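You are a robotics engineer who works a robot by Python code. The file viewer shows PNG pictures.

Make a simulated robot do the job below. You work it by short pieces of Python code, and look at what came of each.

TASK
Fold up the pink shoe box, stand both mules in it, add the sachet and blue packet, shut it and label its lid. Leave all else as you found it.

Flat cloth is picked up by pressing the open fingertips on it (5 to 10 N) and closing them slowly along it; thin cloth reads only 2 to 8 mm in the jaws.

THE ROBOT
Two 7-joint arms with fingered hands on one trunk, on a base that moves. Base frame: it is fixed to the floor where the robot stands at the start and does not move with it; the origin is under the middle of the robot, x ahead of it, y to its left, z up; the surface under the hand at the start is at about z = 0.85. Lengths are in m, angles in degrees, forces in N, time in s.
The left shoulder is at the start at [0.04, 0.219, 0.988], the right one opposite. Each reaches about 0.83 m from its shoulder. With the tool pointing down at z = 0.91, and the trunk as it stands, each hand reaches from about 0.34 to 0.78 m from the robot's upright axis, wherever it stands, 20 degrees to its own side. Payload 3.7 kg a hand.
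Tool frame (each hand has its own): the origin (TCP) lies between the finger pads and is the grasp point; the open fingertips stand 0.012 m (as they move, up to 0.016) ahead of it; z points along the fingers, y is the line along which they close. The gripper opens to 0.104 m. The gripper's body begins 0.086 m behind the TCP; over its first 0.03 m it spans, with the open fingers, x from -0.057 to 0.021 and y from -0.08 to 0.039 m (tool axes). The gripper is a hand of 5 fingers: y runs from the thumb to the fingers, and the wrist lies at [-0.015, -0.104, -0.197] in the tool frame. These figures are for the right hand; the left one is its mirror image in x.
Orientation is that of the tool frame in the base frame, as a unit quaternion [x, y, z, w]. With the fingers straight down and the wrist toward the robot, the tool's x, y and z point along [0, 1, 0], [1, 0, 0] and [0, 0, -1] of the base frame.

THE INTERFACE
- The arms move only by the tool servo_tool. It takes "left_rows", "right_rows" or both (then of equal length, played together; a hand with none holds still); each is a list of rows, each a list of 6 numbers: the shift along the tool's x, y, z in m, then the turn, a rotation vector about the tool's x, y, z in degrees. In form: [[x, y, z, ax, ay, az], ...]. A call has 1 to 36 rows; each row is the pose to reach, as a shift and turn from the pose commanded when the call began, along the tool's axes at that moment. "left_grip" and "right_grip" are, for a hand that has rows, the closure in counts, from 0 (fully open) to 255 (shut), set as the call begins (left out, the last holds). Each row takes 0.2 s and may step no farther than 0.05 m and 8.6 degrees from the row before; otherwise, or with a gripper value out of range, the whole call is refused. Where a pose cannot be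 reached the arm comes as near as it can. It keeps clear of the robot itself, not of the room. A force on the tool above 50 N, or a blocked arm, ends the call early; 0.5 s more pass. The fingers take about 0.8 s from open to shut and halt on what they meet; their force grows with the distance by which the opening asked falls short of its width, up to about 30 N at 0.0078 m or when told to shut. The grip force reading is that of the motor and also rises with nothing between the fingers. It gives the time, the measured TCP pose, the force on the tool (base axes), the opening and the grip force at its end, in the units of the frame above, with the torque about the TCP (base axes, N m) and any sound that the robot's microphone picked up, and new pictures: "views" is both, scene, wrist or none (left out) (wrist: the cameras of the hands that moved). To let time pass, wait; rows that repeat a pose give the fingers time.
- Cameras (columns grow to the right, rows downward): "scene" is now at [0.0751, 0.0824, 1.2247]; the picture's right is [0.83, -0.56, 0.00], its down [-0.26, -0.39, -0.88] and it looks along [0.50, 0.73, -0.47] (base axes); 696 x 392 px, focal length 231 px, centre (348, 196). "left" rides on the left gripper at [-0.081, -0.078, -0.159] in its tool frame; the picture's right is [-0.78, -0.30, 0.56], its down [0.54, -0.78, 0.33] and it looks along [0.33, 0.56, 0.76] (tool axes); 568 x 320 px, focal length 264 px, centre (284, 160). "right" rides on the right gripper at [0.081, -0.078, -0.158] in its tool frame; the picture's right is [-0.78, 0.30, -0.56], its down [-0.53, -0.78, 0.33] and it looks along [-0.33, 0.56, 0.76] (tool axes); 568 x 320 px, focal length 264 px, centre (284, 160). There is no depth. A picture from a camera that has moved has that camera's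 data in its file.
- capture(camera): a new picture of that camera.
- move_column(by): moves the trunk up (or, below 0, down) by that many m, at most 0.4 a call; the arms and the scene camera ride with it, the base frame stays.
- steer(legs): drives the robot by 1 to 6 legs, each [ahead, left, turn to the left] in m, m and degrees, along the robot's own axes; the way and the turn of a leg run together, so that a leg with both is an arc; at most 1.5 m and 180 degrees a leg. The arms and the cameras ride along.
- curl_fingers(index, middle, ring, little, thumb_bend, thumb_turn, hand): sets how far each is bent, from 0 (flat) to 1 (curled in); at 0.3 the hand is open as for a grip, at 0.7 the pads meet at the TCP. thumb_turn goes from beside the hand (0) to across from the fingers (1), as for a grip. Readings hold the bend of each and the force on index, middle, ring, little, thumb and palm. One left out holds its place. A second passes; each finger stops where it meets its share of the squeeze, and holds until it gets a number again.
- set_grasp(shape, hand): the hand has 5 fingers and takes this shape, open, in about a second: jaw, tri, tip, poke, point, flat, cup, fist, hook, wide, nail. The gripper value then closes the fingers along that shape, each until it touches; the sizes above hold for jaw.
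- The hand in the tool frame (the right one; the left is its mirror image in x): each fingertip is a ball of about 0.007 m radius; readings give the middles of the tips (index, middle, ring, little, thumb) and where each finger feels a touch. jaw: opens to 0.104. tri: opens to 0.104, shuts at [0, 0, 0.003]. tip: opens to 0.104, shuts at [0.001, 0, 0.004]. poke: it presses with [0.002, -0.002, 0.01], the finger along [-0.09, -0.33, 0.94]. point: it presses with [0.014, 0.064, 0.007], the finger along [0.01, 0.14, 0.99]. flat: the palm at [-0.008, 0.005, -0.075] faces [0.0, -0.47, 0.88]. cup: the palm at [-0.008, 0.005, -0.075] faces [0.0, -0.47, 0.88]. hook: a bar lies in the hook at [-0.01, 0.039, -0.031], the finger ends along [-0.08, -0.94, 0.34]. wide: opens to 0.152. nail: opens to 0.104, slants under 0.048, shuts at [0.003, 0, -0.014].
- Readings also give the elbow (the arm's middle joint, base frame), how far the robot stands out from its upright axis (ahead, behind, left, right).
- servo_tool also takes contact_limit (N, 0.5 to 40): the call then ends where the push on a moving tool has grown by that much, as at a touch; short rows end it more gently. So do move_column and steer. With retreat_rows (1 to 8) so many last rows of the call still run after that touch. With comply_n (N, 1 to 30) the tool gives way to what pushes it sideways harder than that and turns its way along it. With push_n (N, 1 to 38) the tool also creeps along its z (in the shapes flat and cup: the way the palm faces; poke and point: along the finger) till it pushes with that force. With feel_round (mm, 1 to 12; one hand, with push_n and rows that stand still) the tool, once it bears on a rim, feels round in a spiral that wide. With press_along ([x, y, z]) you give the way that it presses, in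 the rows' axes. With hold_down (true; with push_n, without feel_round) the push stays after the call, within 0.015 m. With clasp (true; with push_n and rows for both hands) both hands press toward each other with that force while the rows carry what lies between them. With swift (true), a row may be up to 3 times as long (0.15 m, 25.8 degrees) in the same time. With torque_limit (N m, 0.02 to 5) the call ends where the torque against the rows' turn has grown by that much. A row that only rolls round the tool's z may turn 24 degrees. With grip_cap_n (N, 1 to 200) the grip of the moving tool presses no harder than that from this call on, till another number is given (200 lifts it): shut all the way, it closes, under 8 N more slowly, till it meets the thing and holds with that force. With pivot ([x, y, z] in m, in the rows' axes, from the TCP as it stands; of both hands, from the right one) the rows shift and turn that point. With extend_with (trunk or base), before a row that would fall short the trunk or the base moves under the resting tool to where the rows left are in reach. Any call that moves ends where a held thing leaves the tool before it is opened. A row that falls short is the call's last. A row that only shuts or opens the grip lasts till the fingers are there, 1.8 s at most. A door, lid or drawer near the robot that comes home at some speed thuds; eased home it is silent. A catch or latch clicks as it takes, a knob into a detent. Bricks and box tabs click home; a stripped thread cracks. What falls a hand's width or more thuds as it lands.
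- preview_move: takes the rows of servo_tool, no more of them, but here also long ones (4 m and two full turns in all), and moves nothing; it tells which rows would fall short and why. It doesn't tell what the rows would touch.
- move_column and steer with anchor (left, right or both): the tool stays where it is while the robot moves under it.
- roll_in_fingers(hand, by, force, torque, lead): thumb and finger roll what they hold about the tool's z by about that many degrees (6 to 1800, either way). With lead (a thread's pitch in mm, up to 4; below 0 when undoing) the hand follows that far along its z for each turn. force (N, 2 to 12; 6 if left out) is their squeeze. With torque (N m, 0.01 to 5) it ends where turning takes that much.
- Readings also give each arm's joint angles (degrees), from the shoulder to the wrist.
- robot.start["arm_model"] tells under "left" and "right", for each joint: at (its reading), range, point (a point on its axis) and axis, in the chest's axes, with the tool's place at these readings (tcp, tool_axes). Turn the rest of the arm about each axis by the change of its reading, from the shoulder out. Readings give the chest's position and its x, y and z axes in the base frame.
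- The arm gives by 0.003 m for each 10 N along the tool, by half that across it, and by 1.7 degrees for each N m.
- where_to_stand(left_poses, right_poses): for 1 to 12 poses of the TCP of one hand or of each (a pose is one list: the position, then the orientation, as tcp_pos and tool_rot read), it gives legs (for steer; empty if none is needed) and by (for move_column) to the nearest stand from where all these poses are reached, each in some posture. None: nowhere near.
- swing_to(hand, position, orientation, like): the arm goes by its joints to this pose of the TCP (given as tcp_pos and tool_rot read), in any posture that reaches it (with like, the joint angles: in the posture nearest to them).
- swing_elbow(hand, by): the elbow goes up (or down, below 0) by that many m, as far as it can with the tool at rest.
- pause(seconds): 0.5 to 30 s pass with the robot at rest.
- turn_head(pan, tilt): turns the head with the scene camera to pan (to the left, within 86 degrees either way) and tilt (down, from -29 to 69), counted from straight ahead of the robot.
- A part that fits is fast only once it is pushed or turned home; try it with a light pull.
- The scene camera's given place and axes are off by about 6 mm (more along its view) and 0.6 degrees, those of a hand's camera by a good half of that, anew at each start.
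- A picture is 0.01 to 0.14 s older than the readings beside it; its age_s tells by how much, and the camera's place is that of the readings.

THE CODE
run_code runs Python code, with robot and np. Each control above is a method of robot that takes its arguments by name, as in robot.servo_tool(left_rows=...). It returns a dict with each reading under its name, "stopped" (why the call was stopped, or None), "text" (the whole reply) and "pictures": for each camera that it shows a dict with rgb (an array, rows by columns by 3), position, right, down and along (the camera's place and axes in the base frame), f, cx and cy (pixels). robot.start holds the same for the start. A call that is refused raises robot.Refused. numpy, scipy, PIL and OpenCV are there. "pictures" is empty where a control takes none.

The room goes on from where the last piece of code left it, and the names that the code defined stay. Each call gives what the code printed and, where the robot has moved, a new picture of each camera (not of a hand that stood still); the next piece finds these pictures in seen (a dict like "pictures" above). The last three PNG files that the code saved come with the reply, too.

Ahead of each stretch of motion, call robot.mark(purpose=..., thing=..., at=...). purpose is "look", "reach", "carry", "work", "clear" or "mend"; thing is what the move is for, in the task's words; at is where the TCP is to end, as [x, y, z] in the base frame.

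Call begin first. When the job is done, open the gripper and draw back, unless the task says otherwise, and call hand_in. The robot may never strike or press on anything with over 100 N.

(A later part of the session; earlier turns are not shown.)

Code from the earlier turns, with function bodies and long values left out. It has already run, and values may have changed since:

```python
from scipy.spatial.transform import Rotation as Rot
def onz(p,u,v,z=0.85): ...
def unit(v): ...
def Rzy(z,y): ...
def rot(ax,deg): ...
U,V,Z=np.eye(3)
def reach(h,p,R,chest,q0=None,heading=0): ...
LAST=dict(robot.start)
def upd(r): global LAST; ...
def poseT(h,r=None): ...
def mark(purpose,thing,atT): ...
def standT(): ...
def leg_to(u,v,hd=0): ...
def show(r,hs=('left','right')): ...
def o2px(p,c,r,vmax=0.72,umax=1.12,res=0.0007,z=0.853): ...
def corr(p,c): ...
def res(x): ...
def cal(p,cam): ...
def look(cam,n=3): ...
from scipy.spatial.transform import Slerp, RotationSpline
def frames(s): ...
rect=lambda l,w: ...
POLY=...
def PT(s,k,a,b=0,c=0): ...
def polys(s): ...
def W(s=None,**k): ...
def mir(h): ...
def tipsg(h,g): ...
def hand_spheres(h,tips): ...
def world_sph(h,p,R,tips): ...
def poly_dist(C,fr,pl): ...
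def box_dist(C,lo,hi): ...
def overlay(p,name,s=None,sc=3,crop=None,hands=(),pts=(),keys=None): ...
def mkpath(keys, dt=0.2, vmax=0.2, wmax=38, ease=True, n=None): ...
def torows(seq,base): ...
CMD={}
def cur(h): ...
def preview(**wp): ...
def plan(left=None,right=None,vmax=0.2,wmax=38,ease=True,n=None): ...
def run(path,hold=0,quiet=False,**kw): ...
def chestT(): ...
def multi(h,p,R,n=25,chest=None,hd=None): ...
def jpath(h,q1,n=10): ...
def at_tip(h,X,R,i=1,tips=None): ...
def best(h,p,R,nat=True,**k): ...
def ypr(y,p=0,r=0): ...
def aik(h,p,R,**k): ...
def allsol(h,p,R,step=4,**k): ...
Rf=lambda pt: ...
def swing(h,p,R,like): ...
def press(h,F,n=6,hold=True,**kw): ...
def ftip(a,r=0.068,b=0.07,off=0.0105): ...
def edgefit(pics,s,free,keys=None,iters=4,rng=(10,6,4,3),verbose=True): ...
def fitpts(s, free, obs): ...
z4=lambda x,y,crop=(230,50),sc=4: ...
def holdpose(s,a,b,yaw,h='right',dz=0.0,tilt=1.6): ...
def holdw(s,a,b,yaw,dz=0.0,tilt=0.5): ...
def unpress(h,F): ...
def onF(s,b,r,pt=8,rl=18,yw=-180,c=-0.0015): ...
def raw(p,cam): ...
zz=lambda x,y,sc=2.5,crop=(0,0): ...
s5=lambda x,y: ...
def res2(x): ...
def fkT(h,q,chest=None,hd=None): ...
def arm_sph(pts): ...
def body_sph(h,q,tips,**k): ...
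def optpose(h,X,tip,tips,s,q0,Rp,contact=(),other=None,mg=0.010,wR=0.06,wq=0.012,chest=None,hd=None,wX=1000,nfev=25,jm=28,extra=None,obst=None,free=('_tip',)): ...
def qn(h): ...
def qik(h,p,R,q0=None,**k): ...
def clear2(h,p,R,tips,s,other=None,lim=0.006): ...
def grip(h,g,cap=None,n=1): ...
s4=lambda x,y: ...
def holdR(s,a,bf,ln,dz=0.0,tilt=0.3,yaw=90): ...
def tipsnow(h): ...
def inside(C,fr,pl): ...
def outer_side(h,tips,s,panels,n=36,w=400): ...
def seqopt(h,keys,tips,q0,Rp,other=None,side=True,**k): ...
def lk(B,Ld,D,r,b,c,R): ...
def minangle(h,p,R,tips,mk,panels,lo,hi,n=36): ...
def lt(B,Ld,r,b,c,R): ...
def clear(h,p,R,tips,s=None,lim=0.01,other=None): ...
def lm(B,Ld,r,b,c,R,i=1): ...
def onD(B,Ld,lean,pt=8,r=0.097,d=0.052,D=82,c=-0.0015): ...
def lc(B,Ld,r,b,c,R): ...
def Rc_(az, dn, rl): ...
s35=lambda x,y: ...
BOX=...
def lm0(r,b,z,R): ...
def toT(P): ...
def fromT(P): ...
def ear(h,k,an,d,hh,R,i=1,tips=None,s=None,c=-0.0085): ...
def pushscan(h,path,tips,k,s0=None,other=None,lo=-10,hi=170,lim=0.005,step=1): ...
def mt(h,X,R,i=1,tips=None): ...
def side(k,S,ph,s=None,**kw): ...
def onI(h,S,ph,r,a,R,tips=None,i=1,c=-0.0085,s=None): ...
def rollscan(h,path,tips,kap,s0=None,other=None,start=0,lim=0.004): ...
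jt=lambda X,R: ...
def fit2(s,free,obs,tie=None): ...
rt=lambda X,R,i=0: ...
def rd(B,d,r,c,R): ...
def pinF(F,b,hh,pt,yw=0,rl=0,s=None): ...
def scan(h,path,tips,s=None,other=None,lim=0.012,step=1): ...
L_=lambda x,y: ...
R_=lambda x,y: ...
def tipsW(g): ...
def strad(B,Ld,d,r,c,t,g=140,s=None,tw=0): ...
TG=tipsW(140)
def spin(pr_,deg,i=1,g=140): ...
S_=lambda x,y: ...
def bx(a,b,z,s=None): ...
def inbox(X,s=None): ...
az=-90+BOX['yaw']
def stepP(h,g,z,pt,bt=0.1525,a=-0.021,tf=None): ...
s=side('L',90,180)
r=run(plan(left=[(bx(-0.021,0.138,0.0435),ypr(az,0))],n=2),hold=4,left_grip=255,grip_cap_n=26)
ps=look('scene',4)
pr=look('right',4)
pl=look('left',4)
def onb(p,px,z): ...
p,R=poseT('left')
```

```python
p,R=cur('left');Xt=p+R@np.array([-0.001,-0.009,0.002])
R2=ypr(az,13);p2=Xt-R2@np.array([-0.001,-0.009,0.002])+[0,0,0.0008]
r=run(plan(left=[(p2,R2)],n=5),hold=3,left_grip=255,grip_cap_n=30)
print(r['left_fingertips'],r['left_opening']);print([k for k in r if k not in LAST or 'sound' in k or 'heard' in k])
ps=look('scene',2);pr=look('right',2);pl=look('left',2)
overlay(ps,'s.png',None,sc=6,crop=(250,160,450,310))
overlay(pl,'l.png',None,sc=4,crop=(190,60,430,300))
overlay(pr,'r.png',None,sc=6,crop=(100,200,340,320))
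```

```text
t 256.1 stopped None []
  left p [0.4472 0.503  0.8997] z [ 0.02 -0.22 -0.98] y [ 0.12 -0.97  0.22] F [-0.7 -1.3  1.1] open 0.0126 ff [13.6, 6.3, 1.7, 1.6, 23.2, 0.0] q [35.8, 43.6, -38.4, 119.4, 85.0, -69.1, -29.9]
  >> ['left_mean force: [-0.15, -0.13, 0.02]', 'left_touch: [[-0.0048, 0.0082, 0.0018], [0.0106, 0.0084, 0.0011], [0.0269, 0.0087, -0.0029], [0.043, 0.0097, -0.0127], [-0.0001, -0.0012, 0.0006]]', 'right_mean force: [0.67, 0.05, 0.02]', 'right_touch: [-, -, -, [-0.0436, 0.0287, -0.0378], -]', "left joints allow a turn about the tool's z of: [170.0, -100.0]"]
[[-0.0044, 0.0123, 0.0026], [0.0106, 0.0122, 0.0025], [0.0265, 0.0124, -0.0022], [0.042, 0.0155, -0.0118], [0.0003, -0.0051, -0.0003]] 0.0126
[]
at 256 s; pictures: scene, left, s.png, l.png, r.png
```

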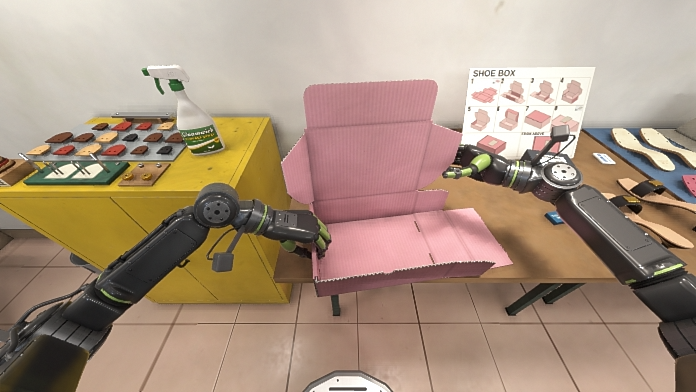

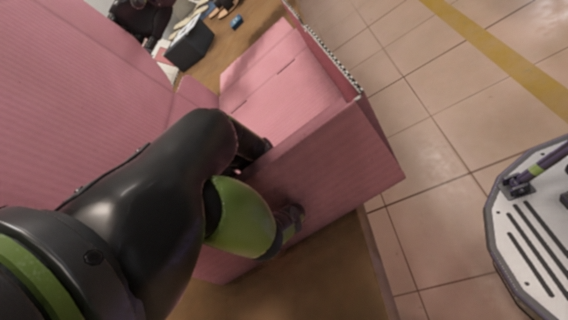

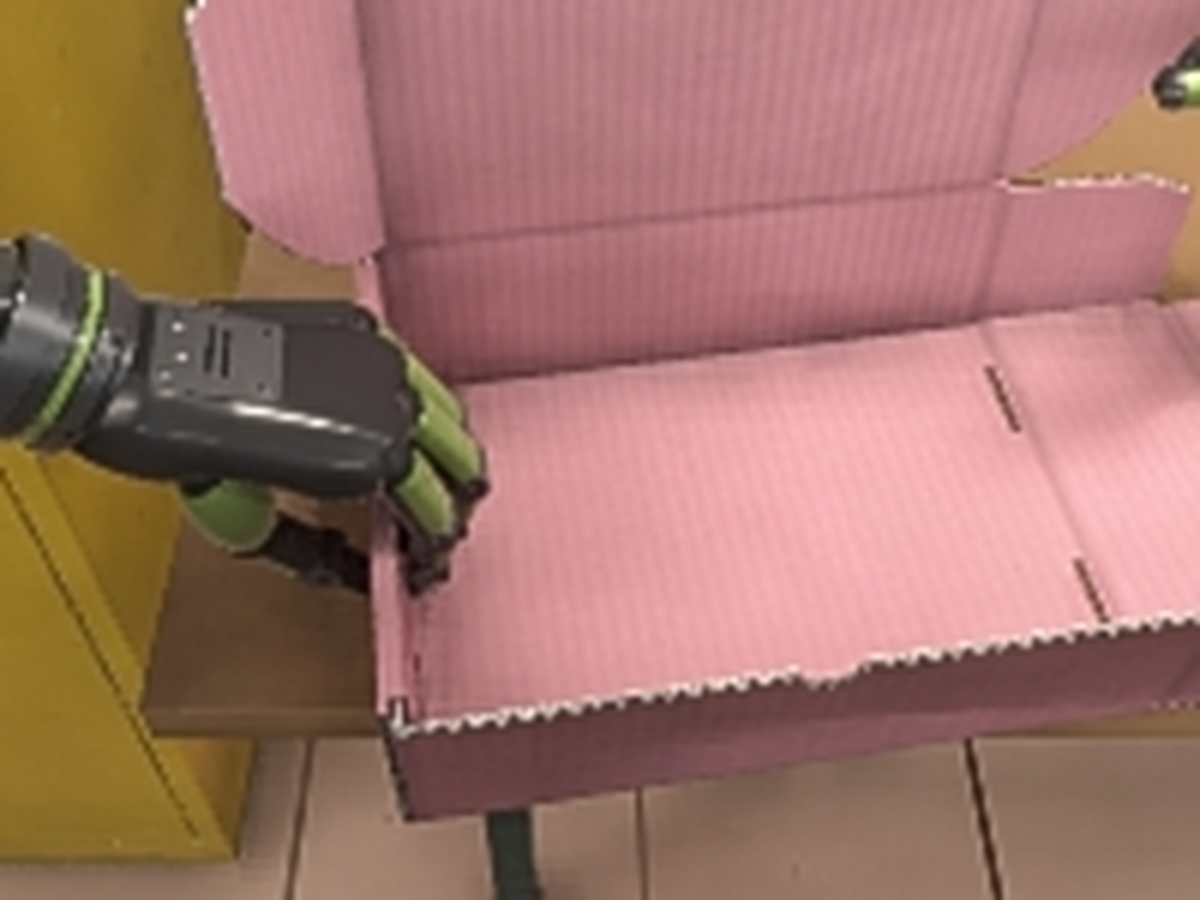

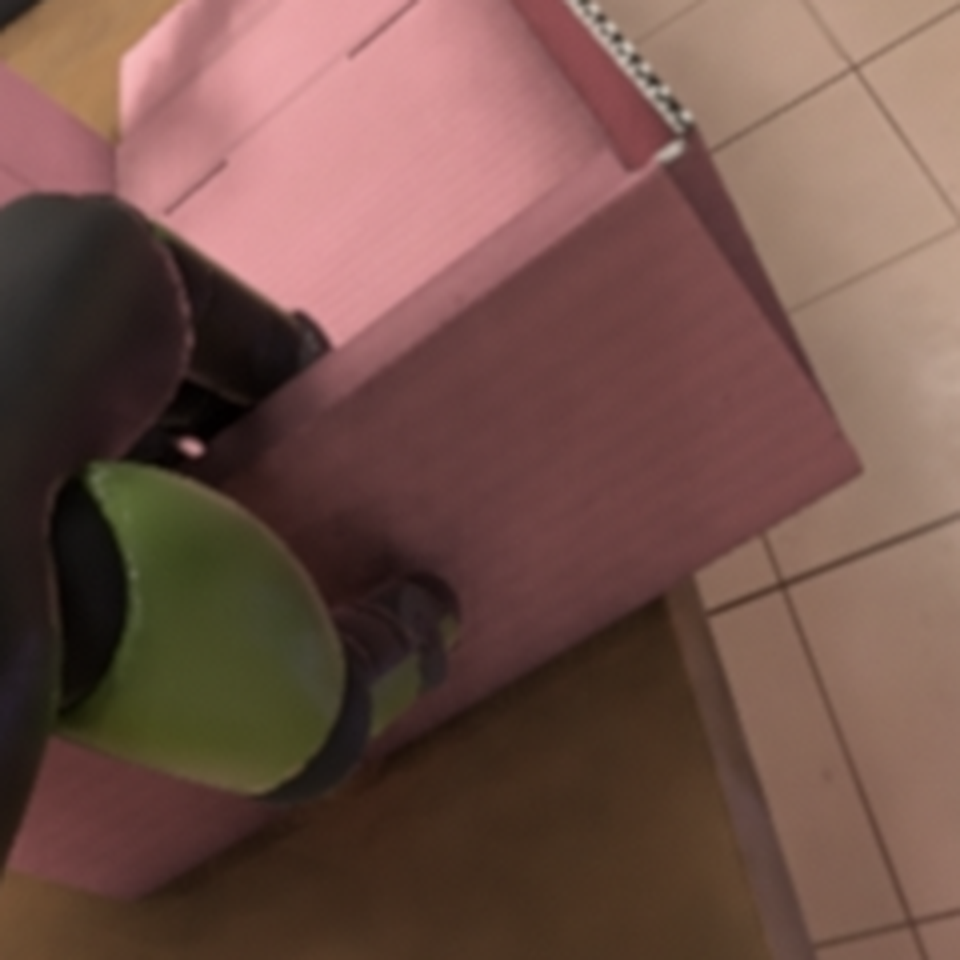

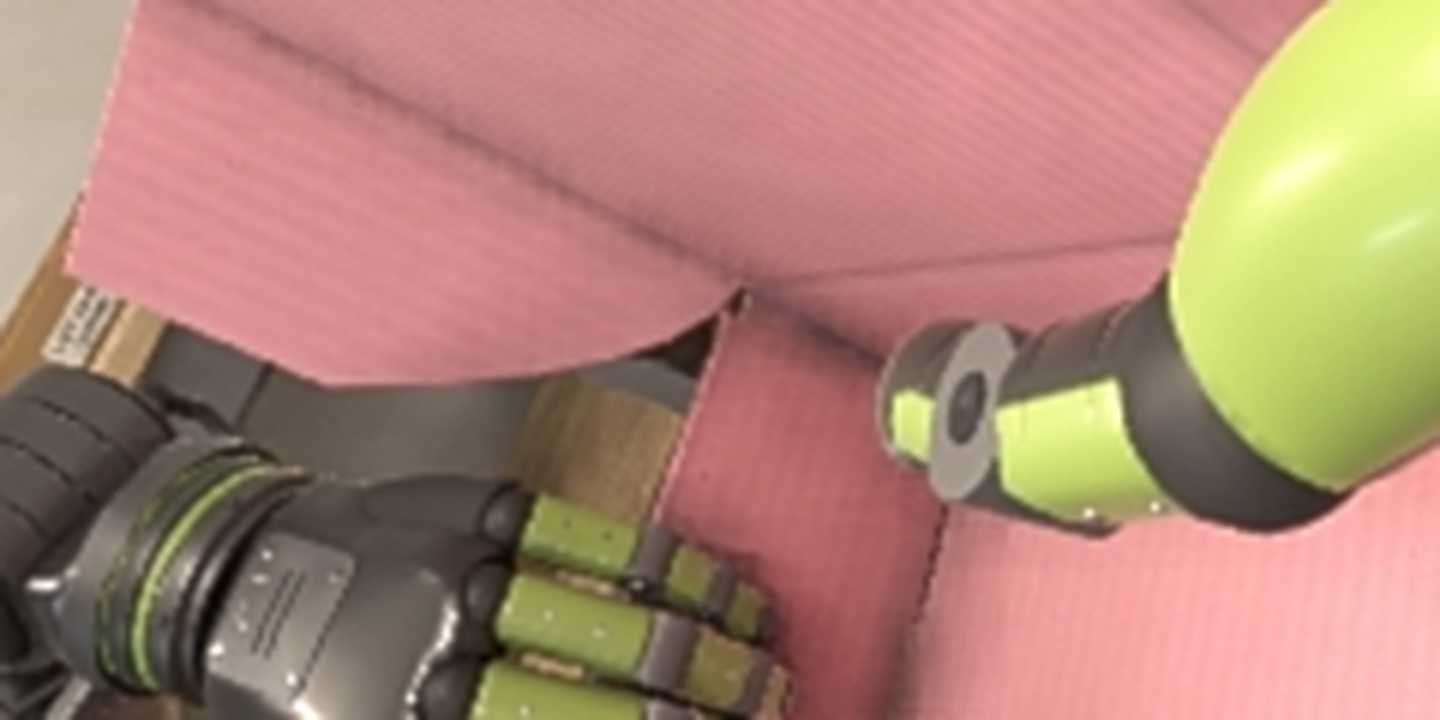

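```python
print([l for l in r['text'].split('\n') if not l.startswith(('left_','right_'))])
p,R=poseT('left');CMD.pop('left',None);c_t=np.array([0,-0.001,0.001]);Xt=p+R@c_t
R2=ypr(az,-4);p2=Xt-R2@c_t+[0,0,-0.003]
r=run(plan(left=[(p2,R2)],n=5),hold=2)
print(r['left_fingertips'],r['left_opening']);print([l for l in r['text'].split('\n') if not l.startswith(('left_','right_'))])
ps=look('scene',2);pr=look('right',2);pl=look('left',2)
overlay(ps,'s.png',None,sc=6,crop=(250,160,450,310))
overlay(pl,'l.png',None,sc=4,crop=(190,60,430,300))
overlay(pr,'r.png',None,sc=6,crop=(100,200,340,320))
```

```text
['time_s: 256.1', "left joints allow a turn about the tool's z of: [170.0, -100.0]", 'trunk travel left (down, up): [-0.387, 0.084]', 'robot x, y, heading: [-0.1189, 0.4191, 24.8]', 'stands out: [0.602, 0.352, 0.505, 0.552]', 'chest position: [-0.1166, 0.4177, 1.1504]', 'chest axes: [[0.9077, 0.4196, -0.0018], [-0.4196, 0.9077, 0.0007], [0.0019, 0.0001, 1.0]]', 'head pan, tilt: [0.0, 44.9]']
t 258.5 stopped None []
  left p [0.4475 0.5027 0.8971] z [ 0.    0.07 -1.  ] y [ 0.13 -0.99 -0.07] F [ 1.3 -1.5  0.7] open 0.0093 ff [15.7, 5.5, 3.2, 0.1, 23.6, 0.0] q [47.3, 37.8, -47.7, 119.4, 75.2, -83.3, -17.1]
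  >> ['left_mean force: [0.13, 0.15, 0.4]', 'left_touch: [[-0.0115, 0.0039, 0.0035], [0.0107, 0.0049, 0.001], [0.0277, 0.005, -0.0013], -, [-0.0016, -0.0051, 0.0026]]', 'right_mean force: [-0.13, -0.21, -0.1]', "left joints allow a turn about the tool's z of: [180.0, -80.0]"]
[[-0.0108, 0.008, 0.003], [0.01, 0.0095, 0.0014], [0.0267, 0.0111, -0.0004], [0.0417, 0.0115, -0.0132], [-0.0015, -0.0097, 0.0027]] 0.0093
['time_s: 258.5', "left joints allow a turn about the tool's z of: [180.0, -80.0]", 'trunk travel left (down, up): [-0.387, 0.084]', 'robot x, y, heading: [-0.1189, 0.4191, 24.8]', 'stands out: [0.602, 0.352, 0.477, 0.552]', 'chest position: [-0.1164, 0.4173, 1.1505]', 'chest axes: [[0.9077, 0.4196, -0.0018], [-0.4196, 0.9077, 0.0011], [0.0021, -0.0002, 1.0]]', 'head pan, tilt: [0.0, 44.9]']
at 258 s; pictures: scene, left, s.png, l.png, r.png
```

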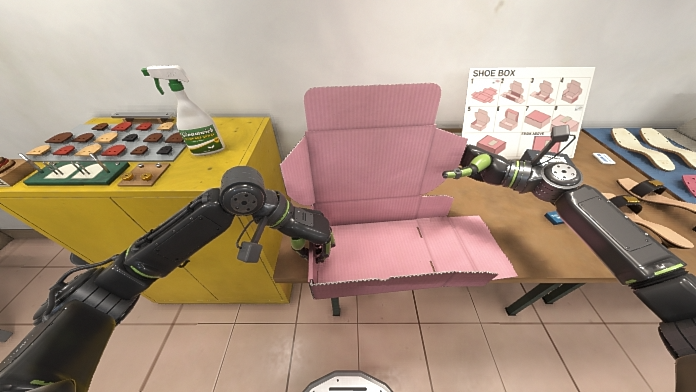

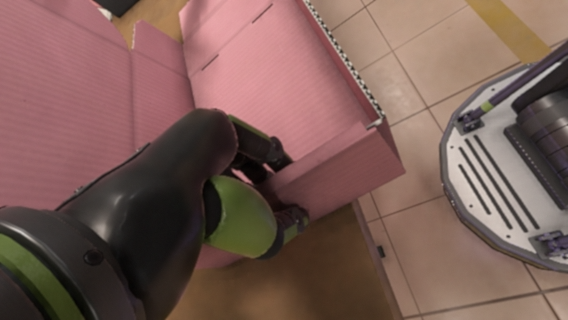

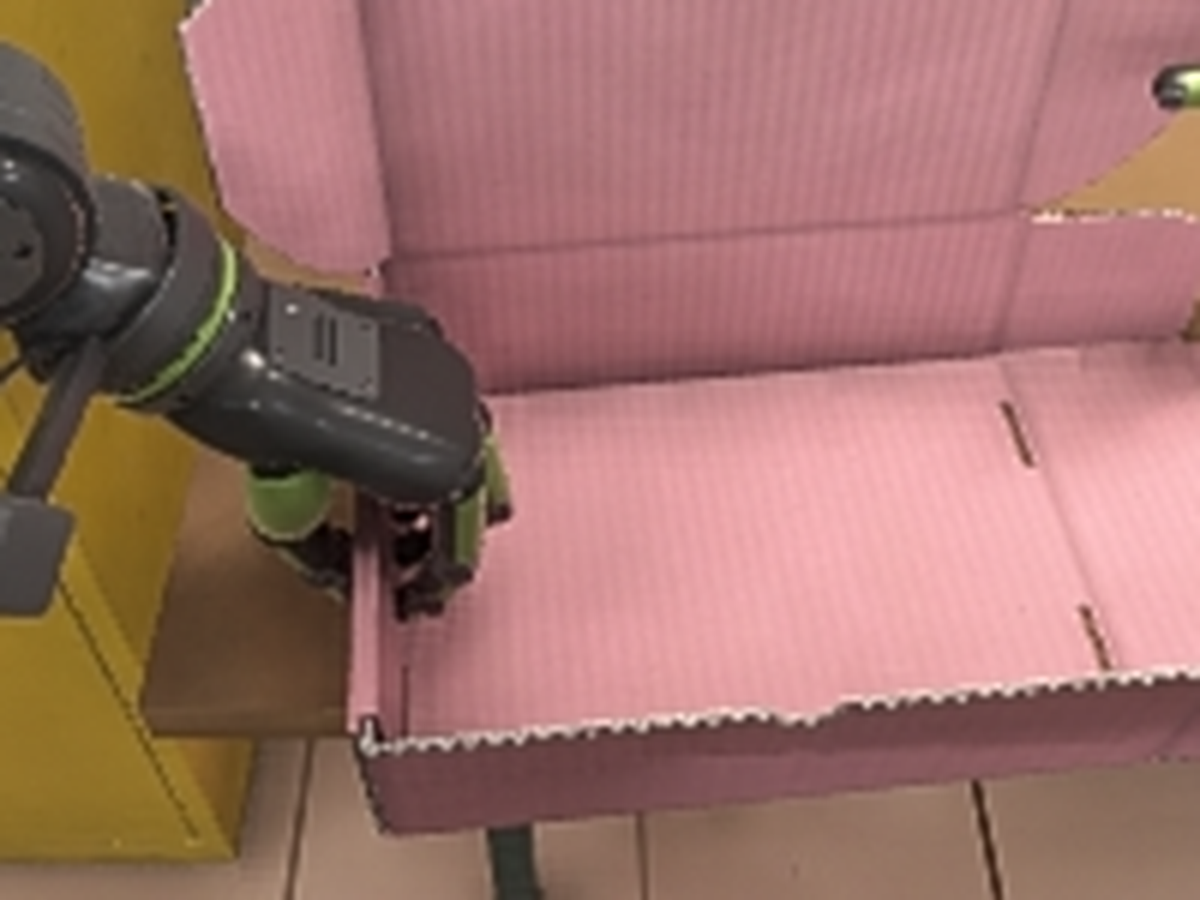

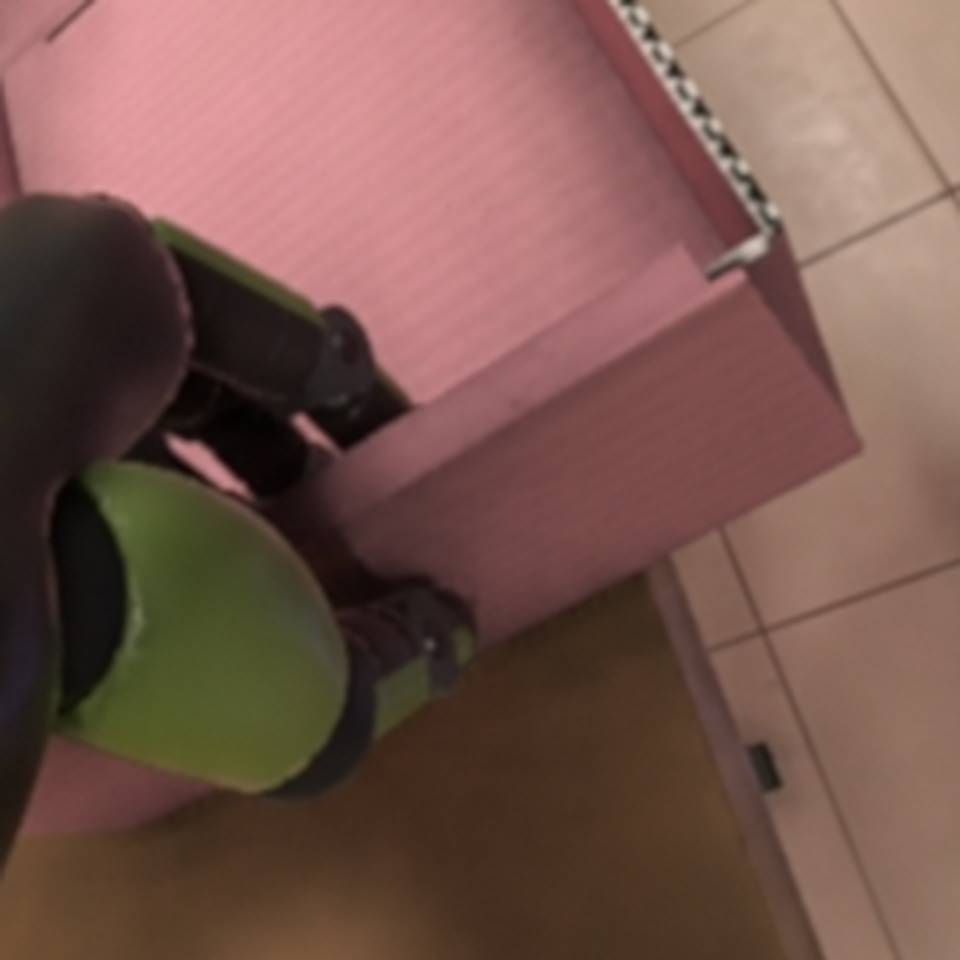

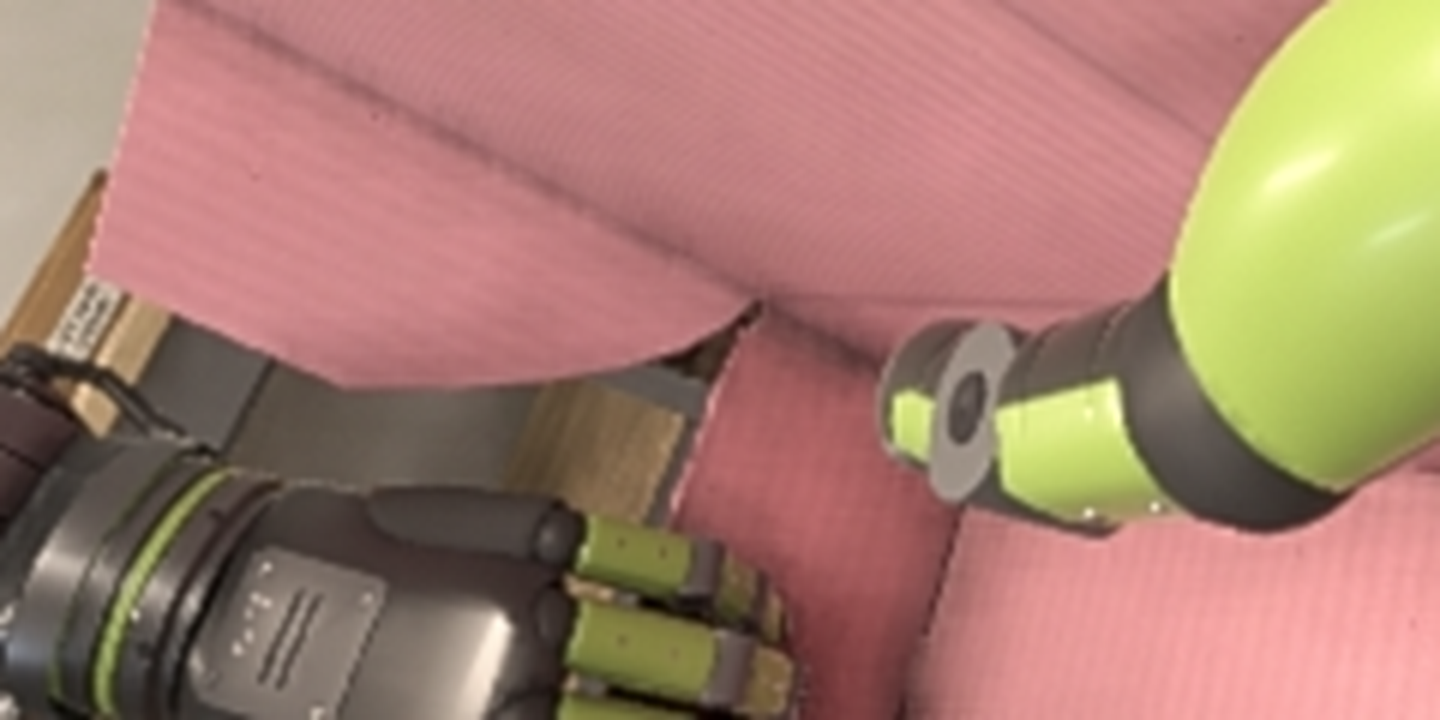

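```python
def snd(r): print('SOUND:',[l for l in r['text'].split('\n') if not l.startswith(('left_','right_','time_s','left j','right j','trunk t','robot x','stands','chest','head pan')) or 'click' in l or 'sound' in l])
p,R=poseT('left');CMD.pop('left',None)
R2=ypr(-90+5,0)
r=run(plan(left=[(p,R2)],n=2),hold=9,left_grip=255,grip_cap_n=16,push_n=24)
print(r['left_fingertips'],r['left_opening']);snd(r)
ps=look('scene',2);pr=look('right',2);pl=look('left',2)
overlay(ps,'s.png',None,sc=6,crop=(250,160,450,310))
overlay(pl,'l.png',None,sc=4,crop=(190,60,430,300))
overlay(pr,'r.png',None,sc=6,crop=(100,200,340,320))
```

```text
[left off target by 0.0267 m, 0.3 deg]
t 261.1 stopped None [('heard', 'click, click')]
  left p [0.4468 0.5045 0.8705] z [-0. -0. -1.] y [ 0.08 -1.    0.  ] F [-1.1  1.4 12. ] open 0.01 ff [7.6, 2.6, 1.1, 0.0, 13.3, 0.0] q [42.3, 39.2, -47.0, 116.9, 76.7, -77.7, -25.4]
  >> ['left_mean force: [-1.54, 1.1, 12.81]', 'left_touch: [[-0.0061, 0.0052, 0.0028], [0.0111, 0.0046, 0.0018], [0.0271, 0.004, -0.002], -, [-0.0012, -0.0049, 0.0022]]', 'right_mean force: [0.0, -0.2, 0.05]', "left joints allow a turn about the tool's z of: [170.0, -90.0]", 'heard: click, click']
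[[-0.0057, 0.0098, 0.0034], [0.0113, 0.0099, 0.0019], [0.0269, 0.0101, -0.0024], [0.0425, 0.0126, -0.0133], [-0.0006, -0.0099, 0.0019]] 0.01
SOUND: ['heard: click, click']
at 261 s; pictures: scene, left, s.png, l.png, r.png
```

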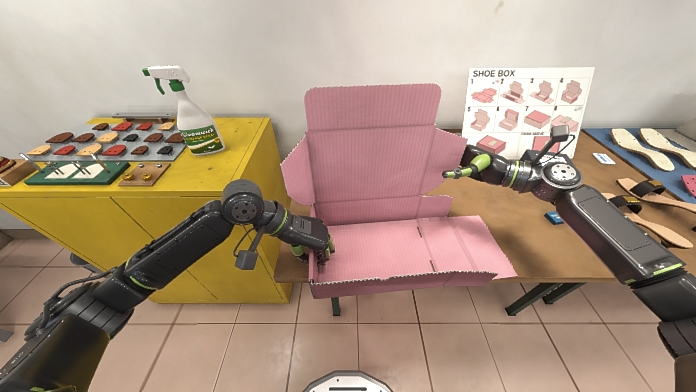

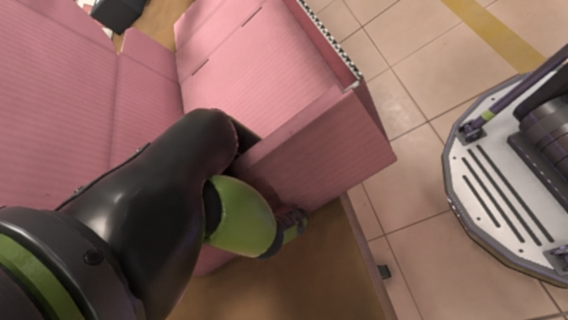

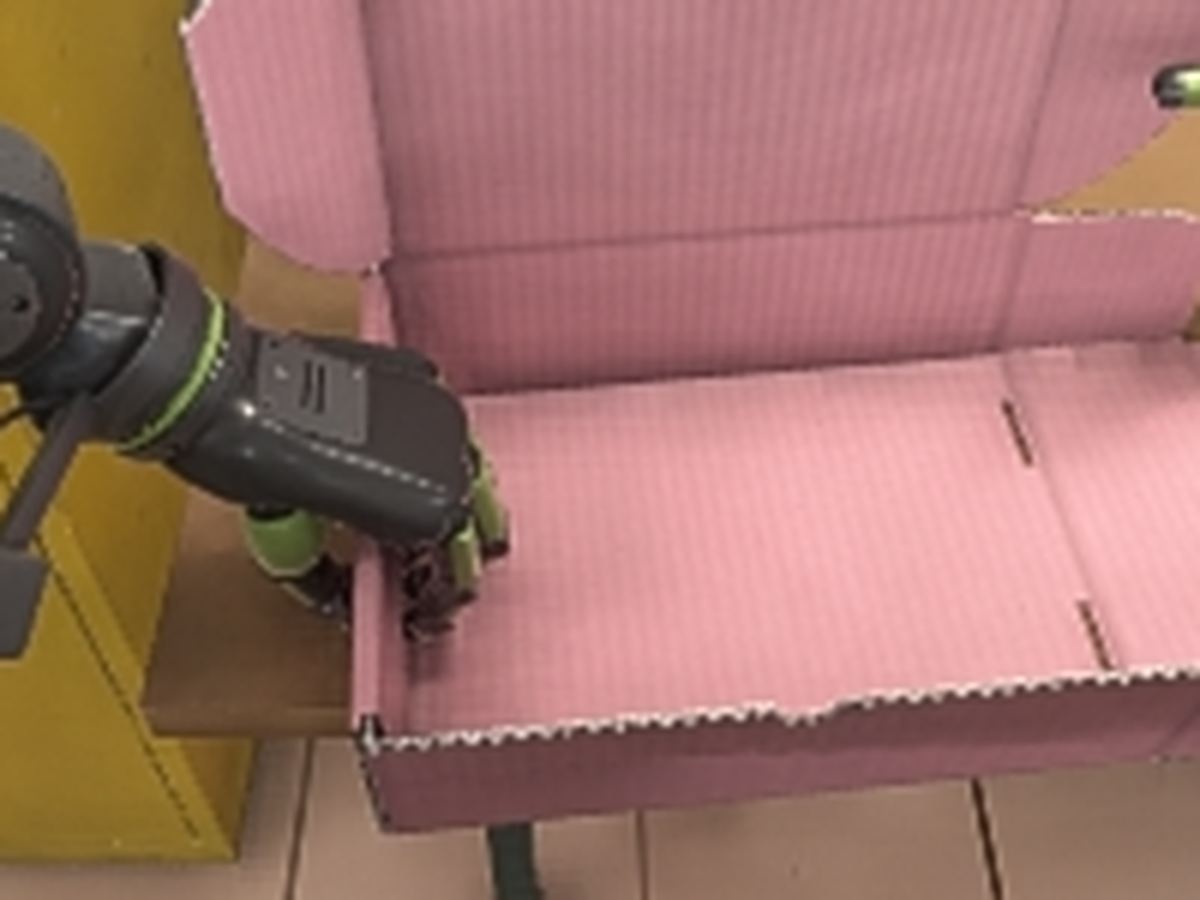

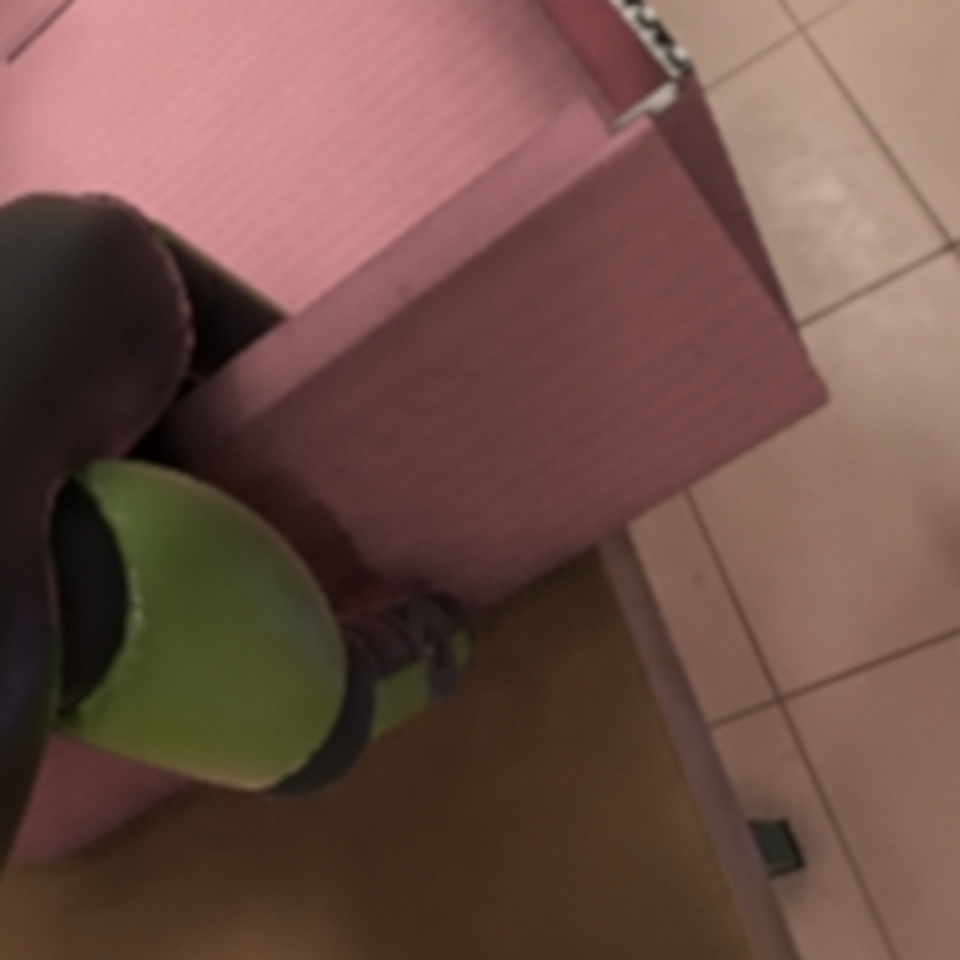

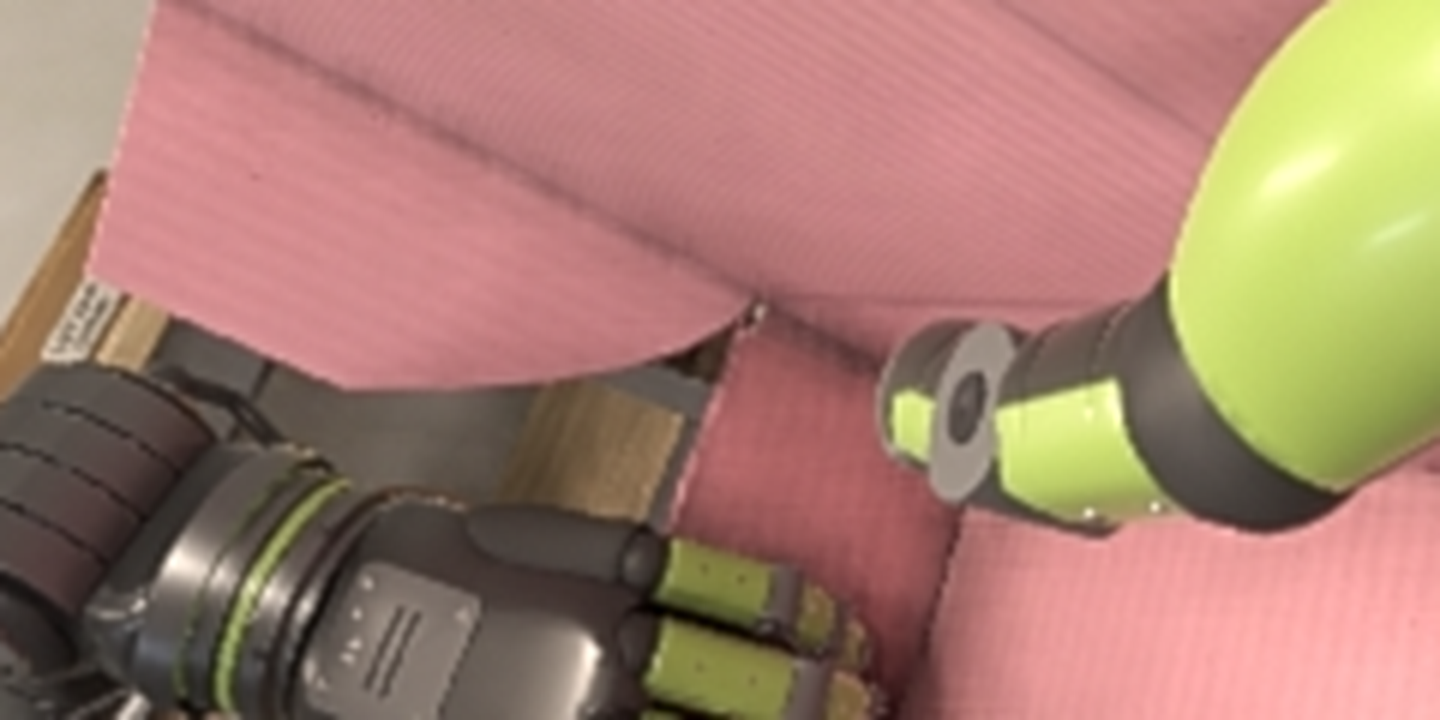

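```python
ps=look('scene',3)
BOX.update(side('L',90,180,FL=90,BL=90,F=85,B=87,Lid=1,yaw=4.2,u=0.479,v=0.366))
overlay(ps,'s.png',BOX,sc=4.5,crop=(265,70,535,315))
overlay(ps,'s2.png',None,sc=4.5,crop=(265,70,535,315))
```

```text
at 261 s; pictures: s.png, s2.png
```

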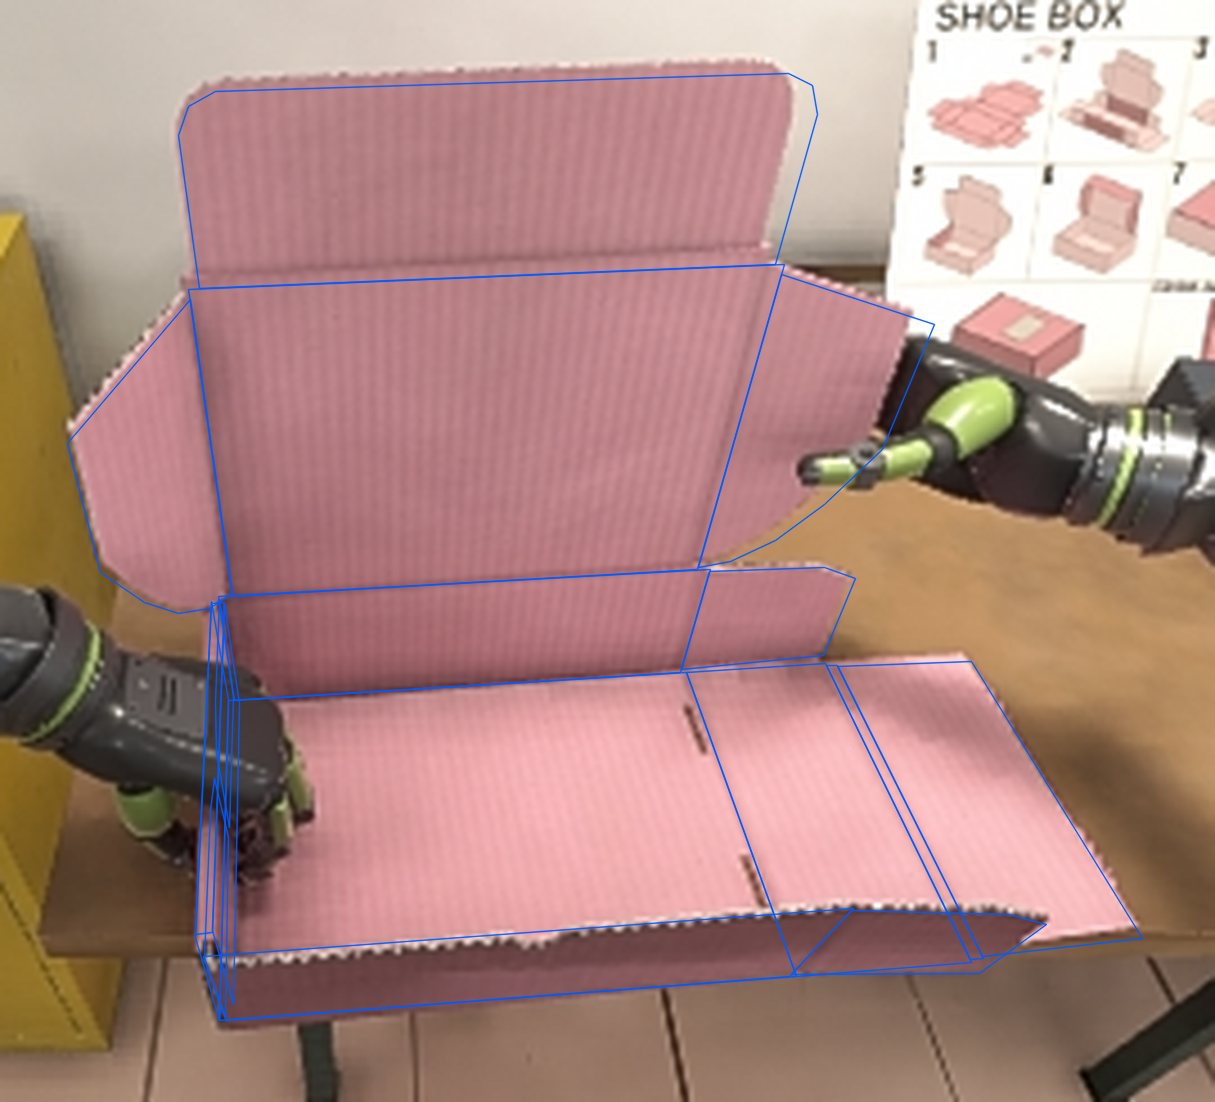

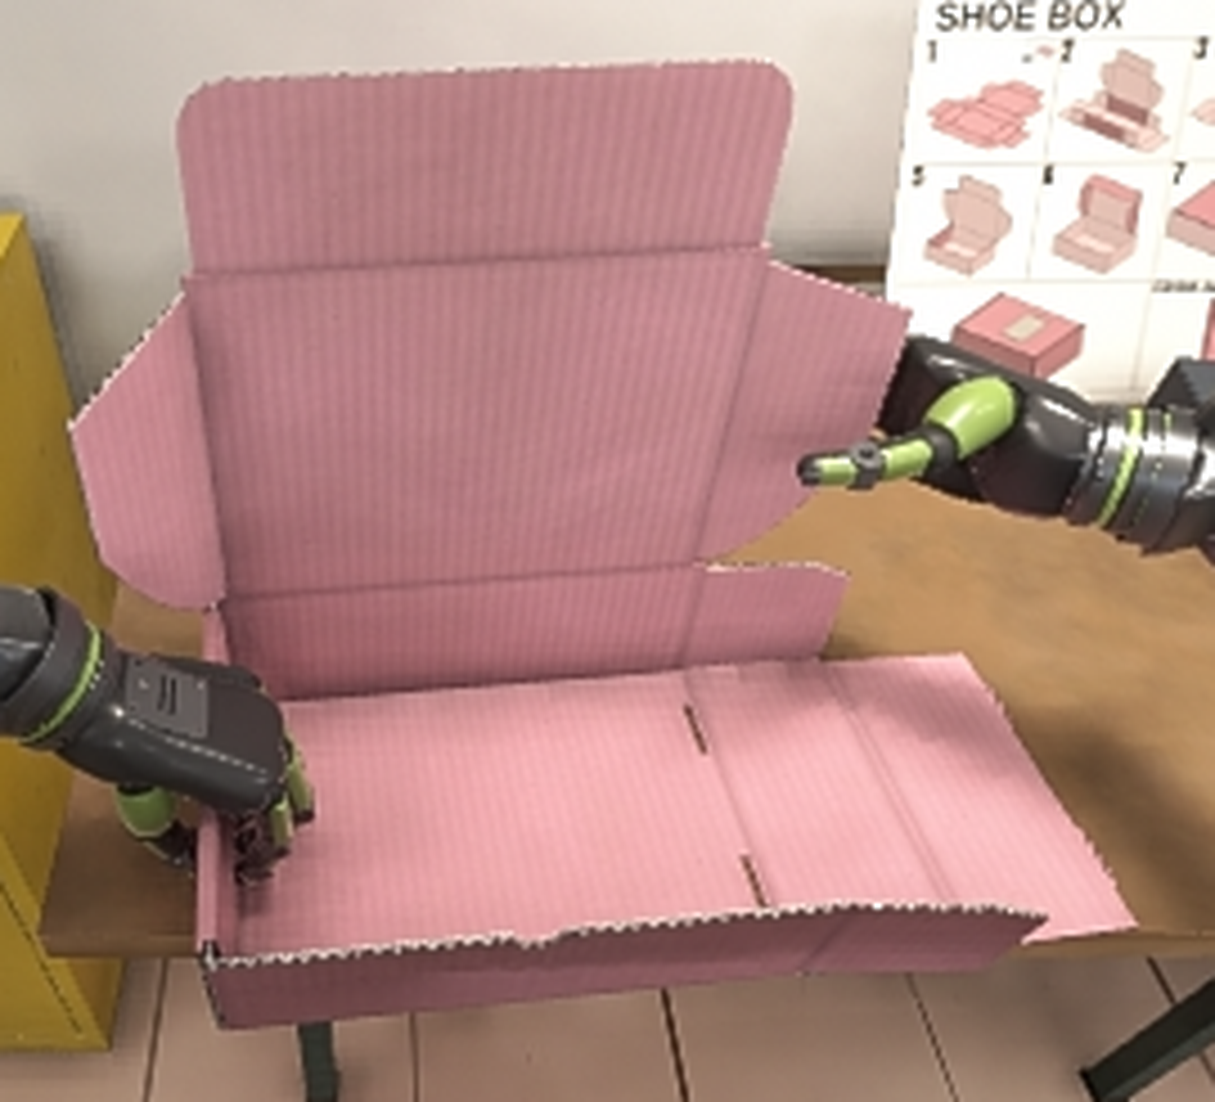

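```python
BOX.update(yaw=4.6,u=0.4795,v=0.3672,B=86,Lid=-2.5,DR=1)
def turned(s,piv,deg,shift=(0,0,0)):
    c=rot(Z,deg)@(np.array([s['u'],s['v'],0])-np.array([piv[0],piv[1],0]))+[piv[0],piv[1],0]+np.array(shift)
    return W(s,u=float(c[0]),v=float(c[1]),yaw=s['yaw']+deg)
pL,RL=poseT('left')
sN=turned(BOX,pL,-7);print(sN['u'],sN['v'],[PT(sN,'IR',*x).round(3) for x in POLY['IR']])
TB=tipsW(238)
def earR(k,an,d,hh,yw,pt,i,s,c=-0.0085): return at_tip('right',PT(W(s,**{k:an}),k,d,hh,c),ypr(yw+s['yaw'],pt),i,TB)
pR,RR=cur('right')
app=earR('BR',0,0.125,0.065,92,48,0,sN,c=-0.03)
wR=[(pR-RR[:,2]*0.07+[0,0,-0.005],RR),(np.array([0.60,0.115,0.985]),Slerp([0,1],Rot.from_matrix([RR,app[1]]))(0.5).as_matrix()),app]
unpress('left',12)
up=(pL+[0,0,0.0003],RL)
wL=[up,(up[0],rot(Z,-5)@RL),(up[0],rot(Z,-8.5)@RL)]
pa=plan(right=wR,left=wL,vmax=[0.14,0.2,0.2])
scan('right',{'right':pa['right'][:5]},TG,s=BOX,lim=0.015)
scan('right',{'right':pa['right'][5:]},TG,s=sN,lim=0.02)
pv=preview(right=pa['right'],left=pa['left'])
```

```text
0.4625175076417152 0.3642377851754513 [array([0.359, 0.129, 0.852]), array([0.358, 0.044, 0.852]), array([0.54 , 0.036, 0.852]), array([0.546, 0.122, 0.852])]
0 [0.6   0.203 1.042] {} (array([ 38.,  55., -30.,  84., 136., -52.,  18.]), 27)
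1 [0.605 0.173 1.042] {} (array([ 38.,  54., -26.,  78., 135., -59.,  17.]), 28)
2 [0.608 0.153 1.041] {} (array([ 37.,  52., -21.,  74., 132., -64.,  17.]), 31)
3 [0.608 0.144 1.039] {} (array([ 38.,  49., -17.,  70., 130., -70.,  10.]), 33)
4 [0.607 0.137 1.034] {} (array([ 39.,  46., -14.,  65., 128., -75.,   2.]), 35)
0 [0.606 0.131 1.025] {'thumb_tip>DR': 19} (array([ 41.,  46., -16.,  61., 131., -78.,  -8.]), 32)
1 [0.604 0.127 1.015] {} (array([ 43.,  43., -13.,  56., 128., -84., -16.]), 30)
2 [0.603 0.123 1.004] {} (array([ 45.,  42., -16.,  51., 130., -88., -26.]), 27)
3 [0.601 0.119 0.993] {} (array([ 48.,  42., -18.,  45., 131., -91., -36.]), 23)
4 [0.6   0.114 0.983] {} (array([ 51.,  41., -22.,  40., 132., -95., -46.]), 19)
5 [0.598 0.109 0.972] {} (array([  54.,   40.,  -25.,   33.,  133., -100.,  -56.]), 15)
6 [0.597 0.104 0.962] {} (array([  58.,   39.,  -29.,   25.,  133., -105.,  -67.]), 10)
7 [0.595 0.099 0.951] {} (array([  65.,   36.,  -35.,   13.,  132., -111.,  -80.]), 4)
8 [0.593 0.095 0.939] {} None
9 [0.591 0.09  0.927] {} None
10 [0.589 0.086 0.915] {} None
11 [0.588 0.084 0.909] {'thumb_tip>table': 18} None
right hand would fall short: row 14, 15, 16, 17 (row 14: joint 4, 6 at its end (1 is at the shoulder); short by 0.008 m and 4.0 degrees; the last pose is in reach with the trunk moved by -0.05 m; with extend_with the robot looks for a place from which the rows are in reach)
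left fingertips at the last pose, as now bent (base frame): [[0.19, 0.635, 0.866], [0.206, 0.64, 0.867], [0.221, 0.646, 0.87], [0.236, 0.649, 0.881], [0.188, 0.655, 0.867]]
right fingertips at the last pose, as now bent (base frame): [[0.478, 0.351, 0.936], [0.493, 0.358, 0.937], [0.51, 0.363, 0.94], [0.526, 0.361, 0.95], [0.507, 0.301, 0.875]]
at 261 s; pictures: scene
```

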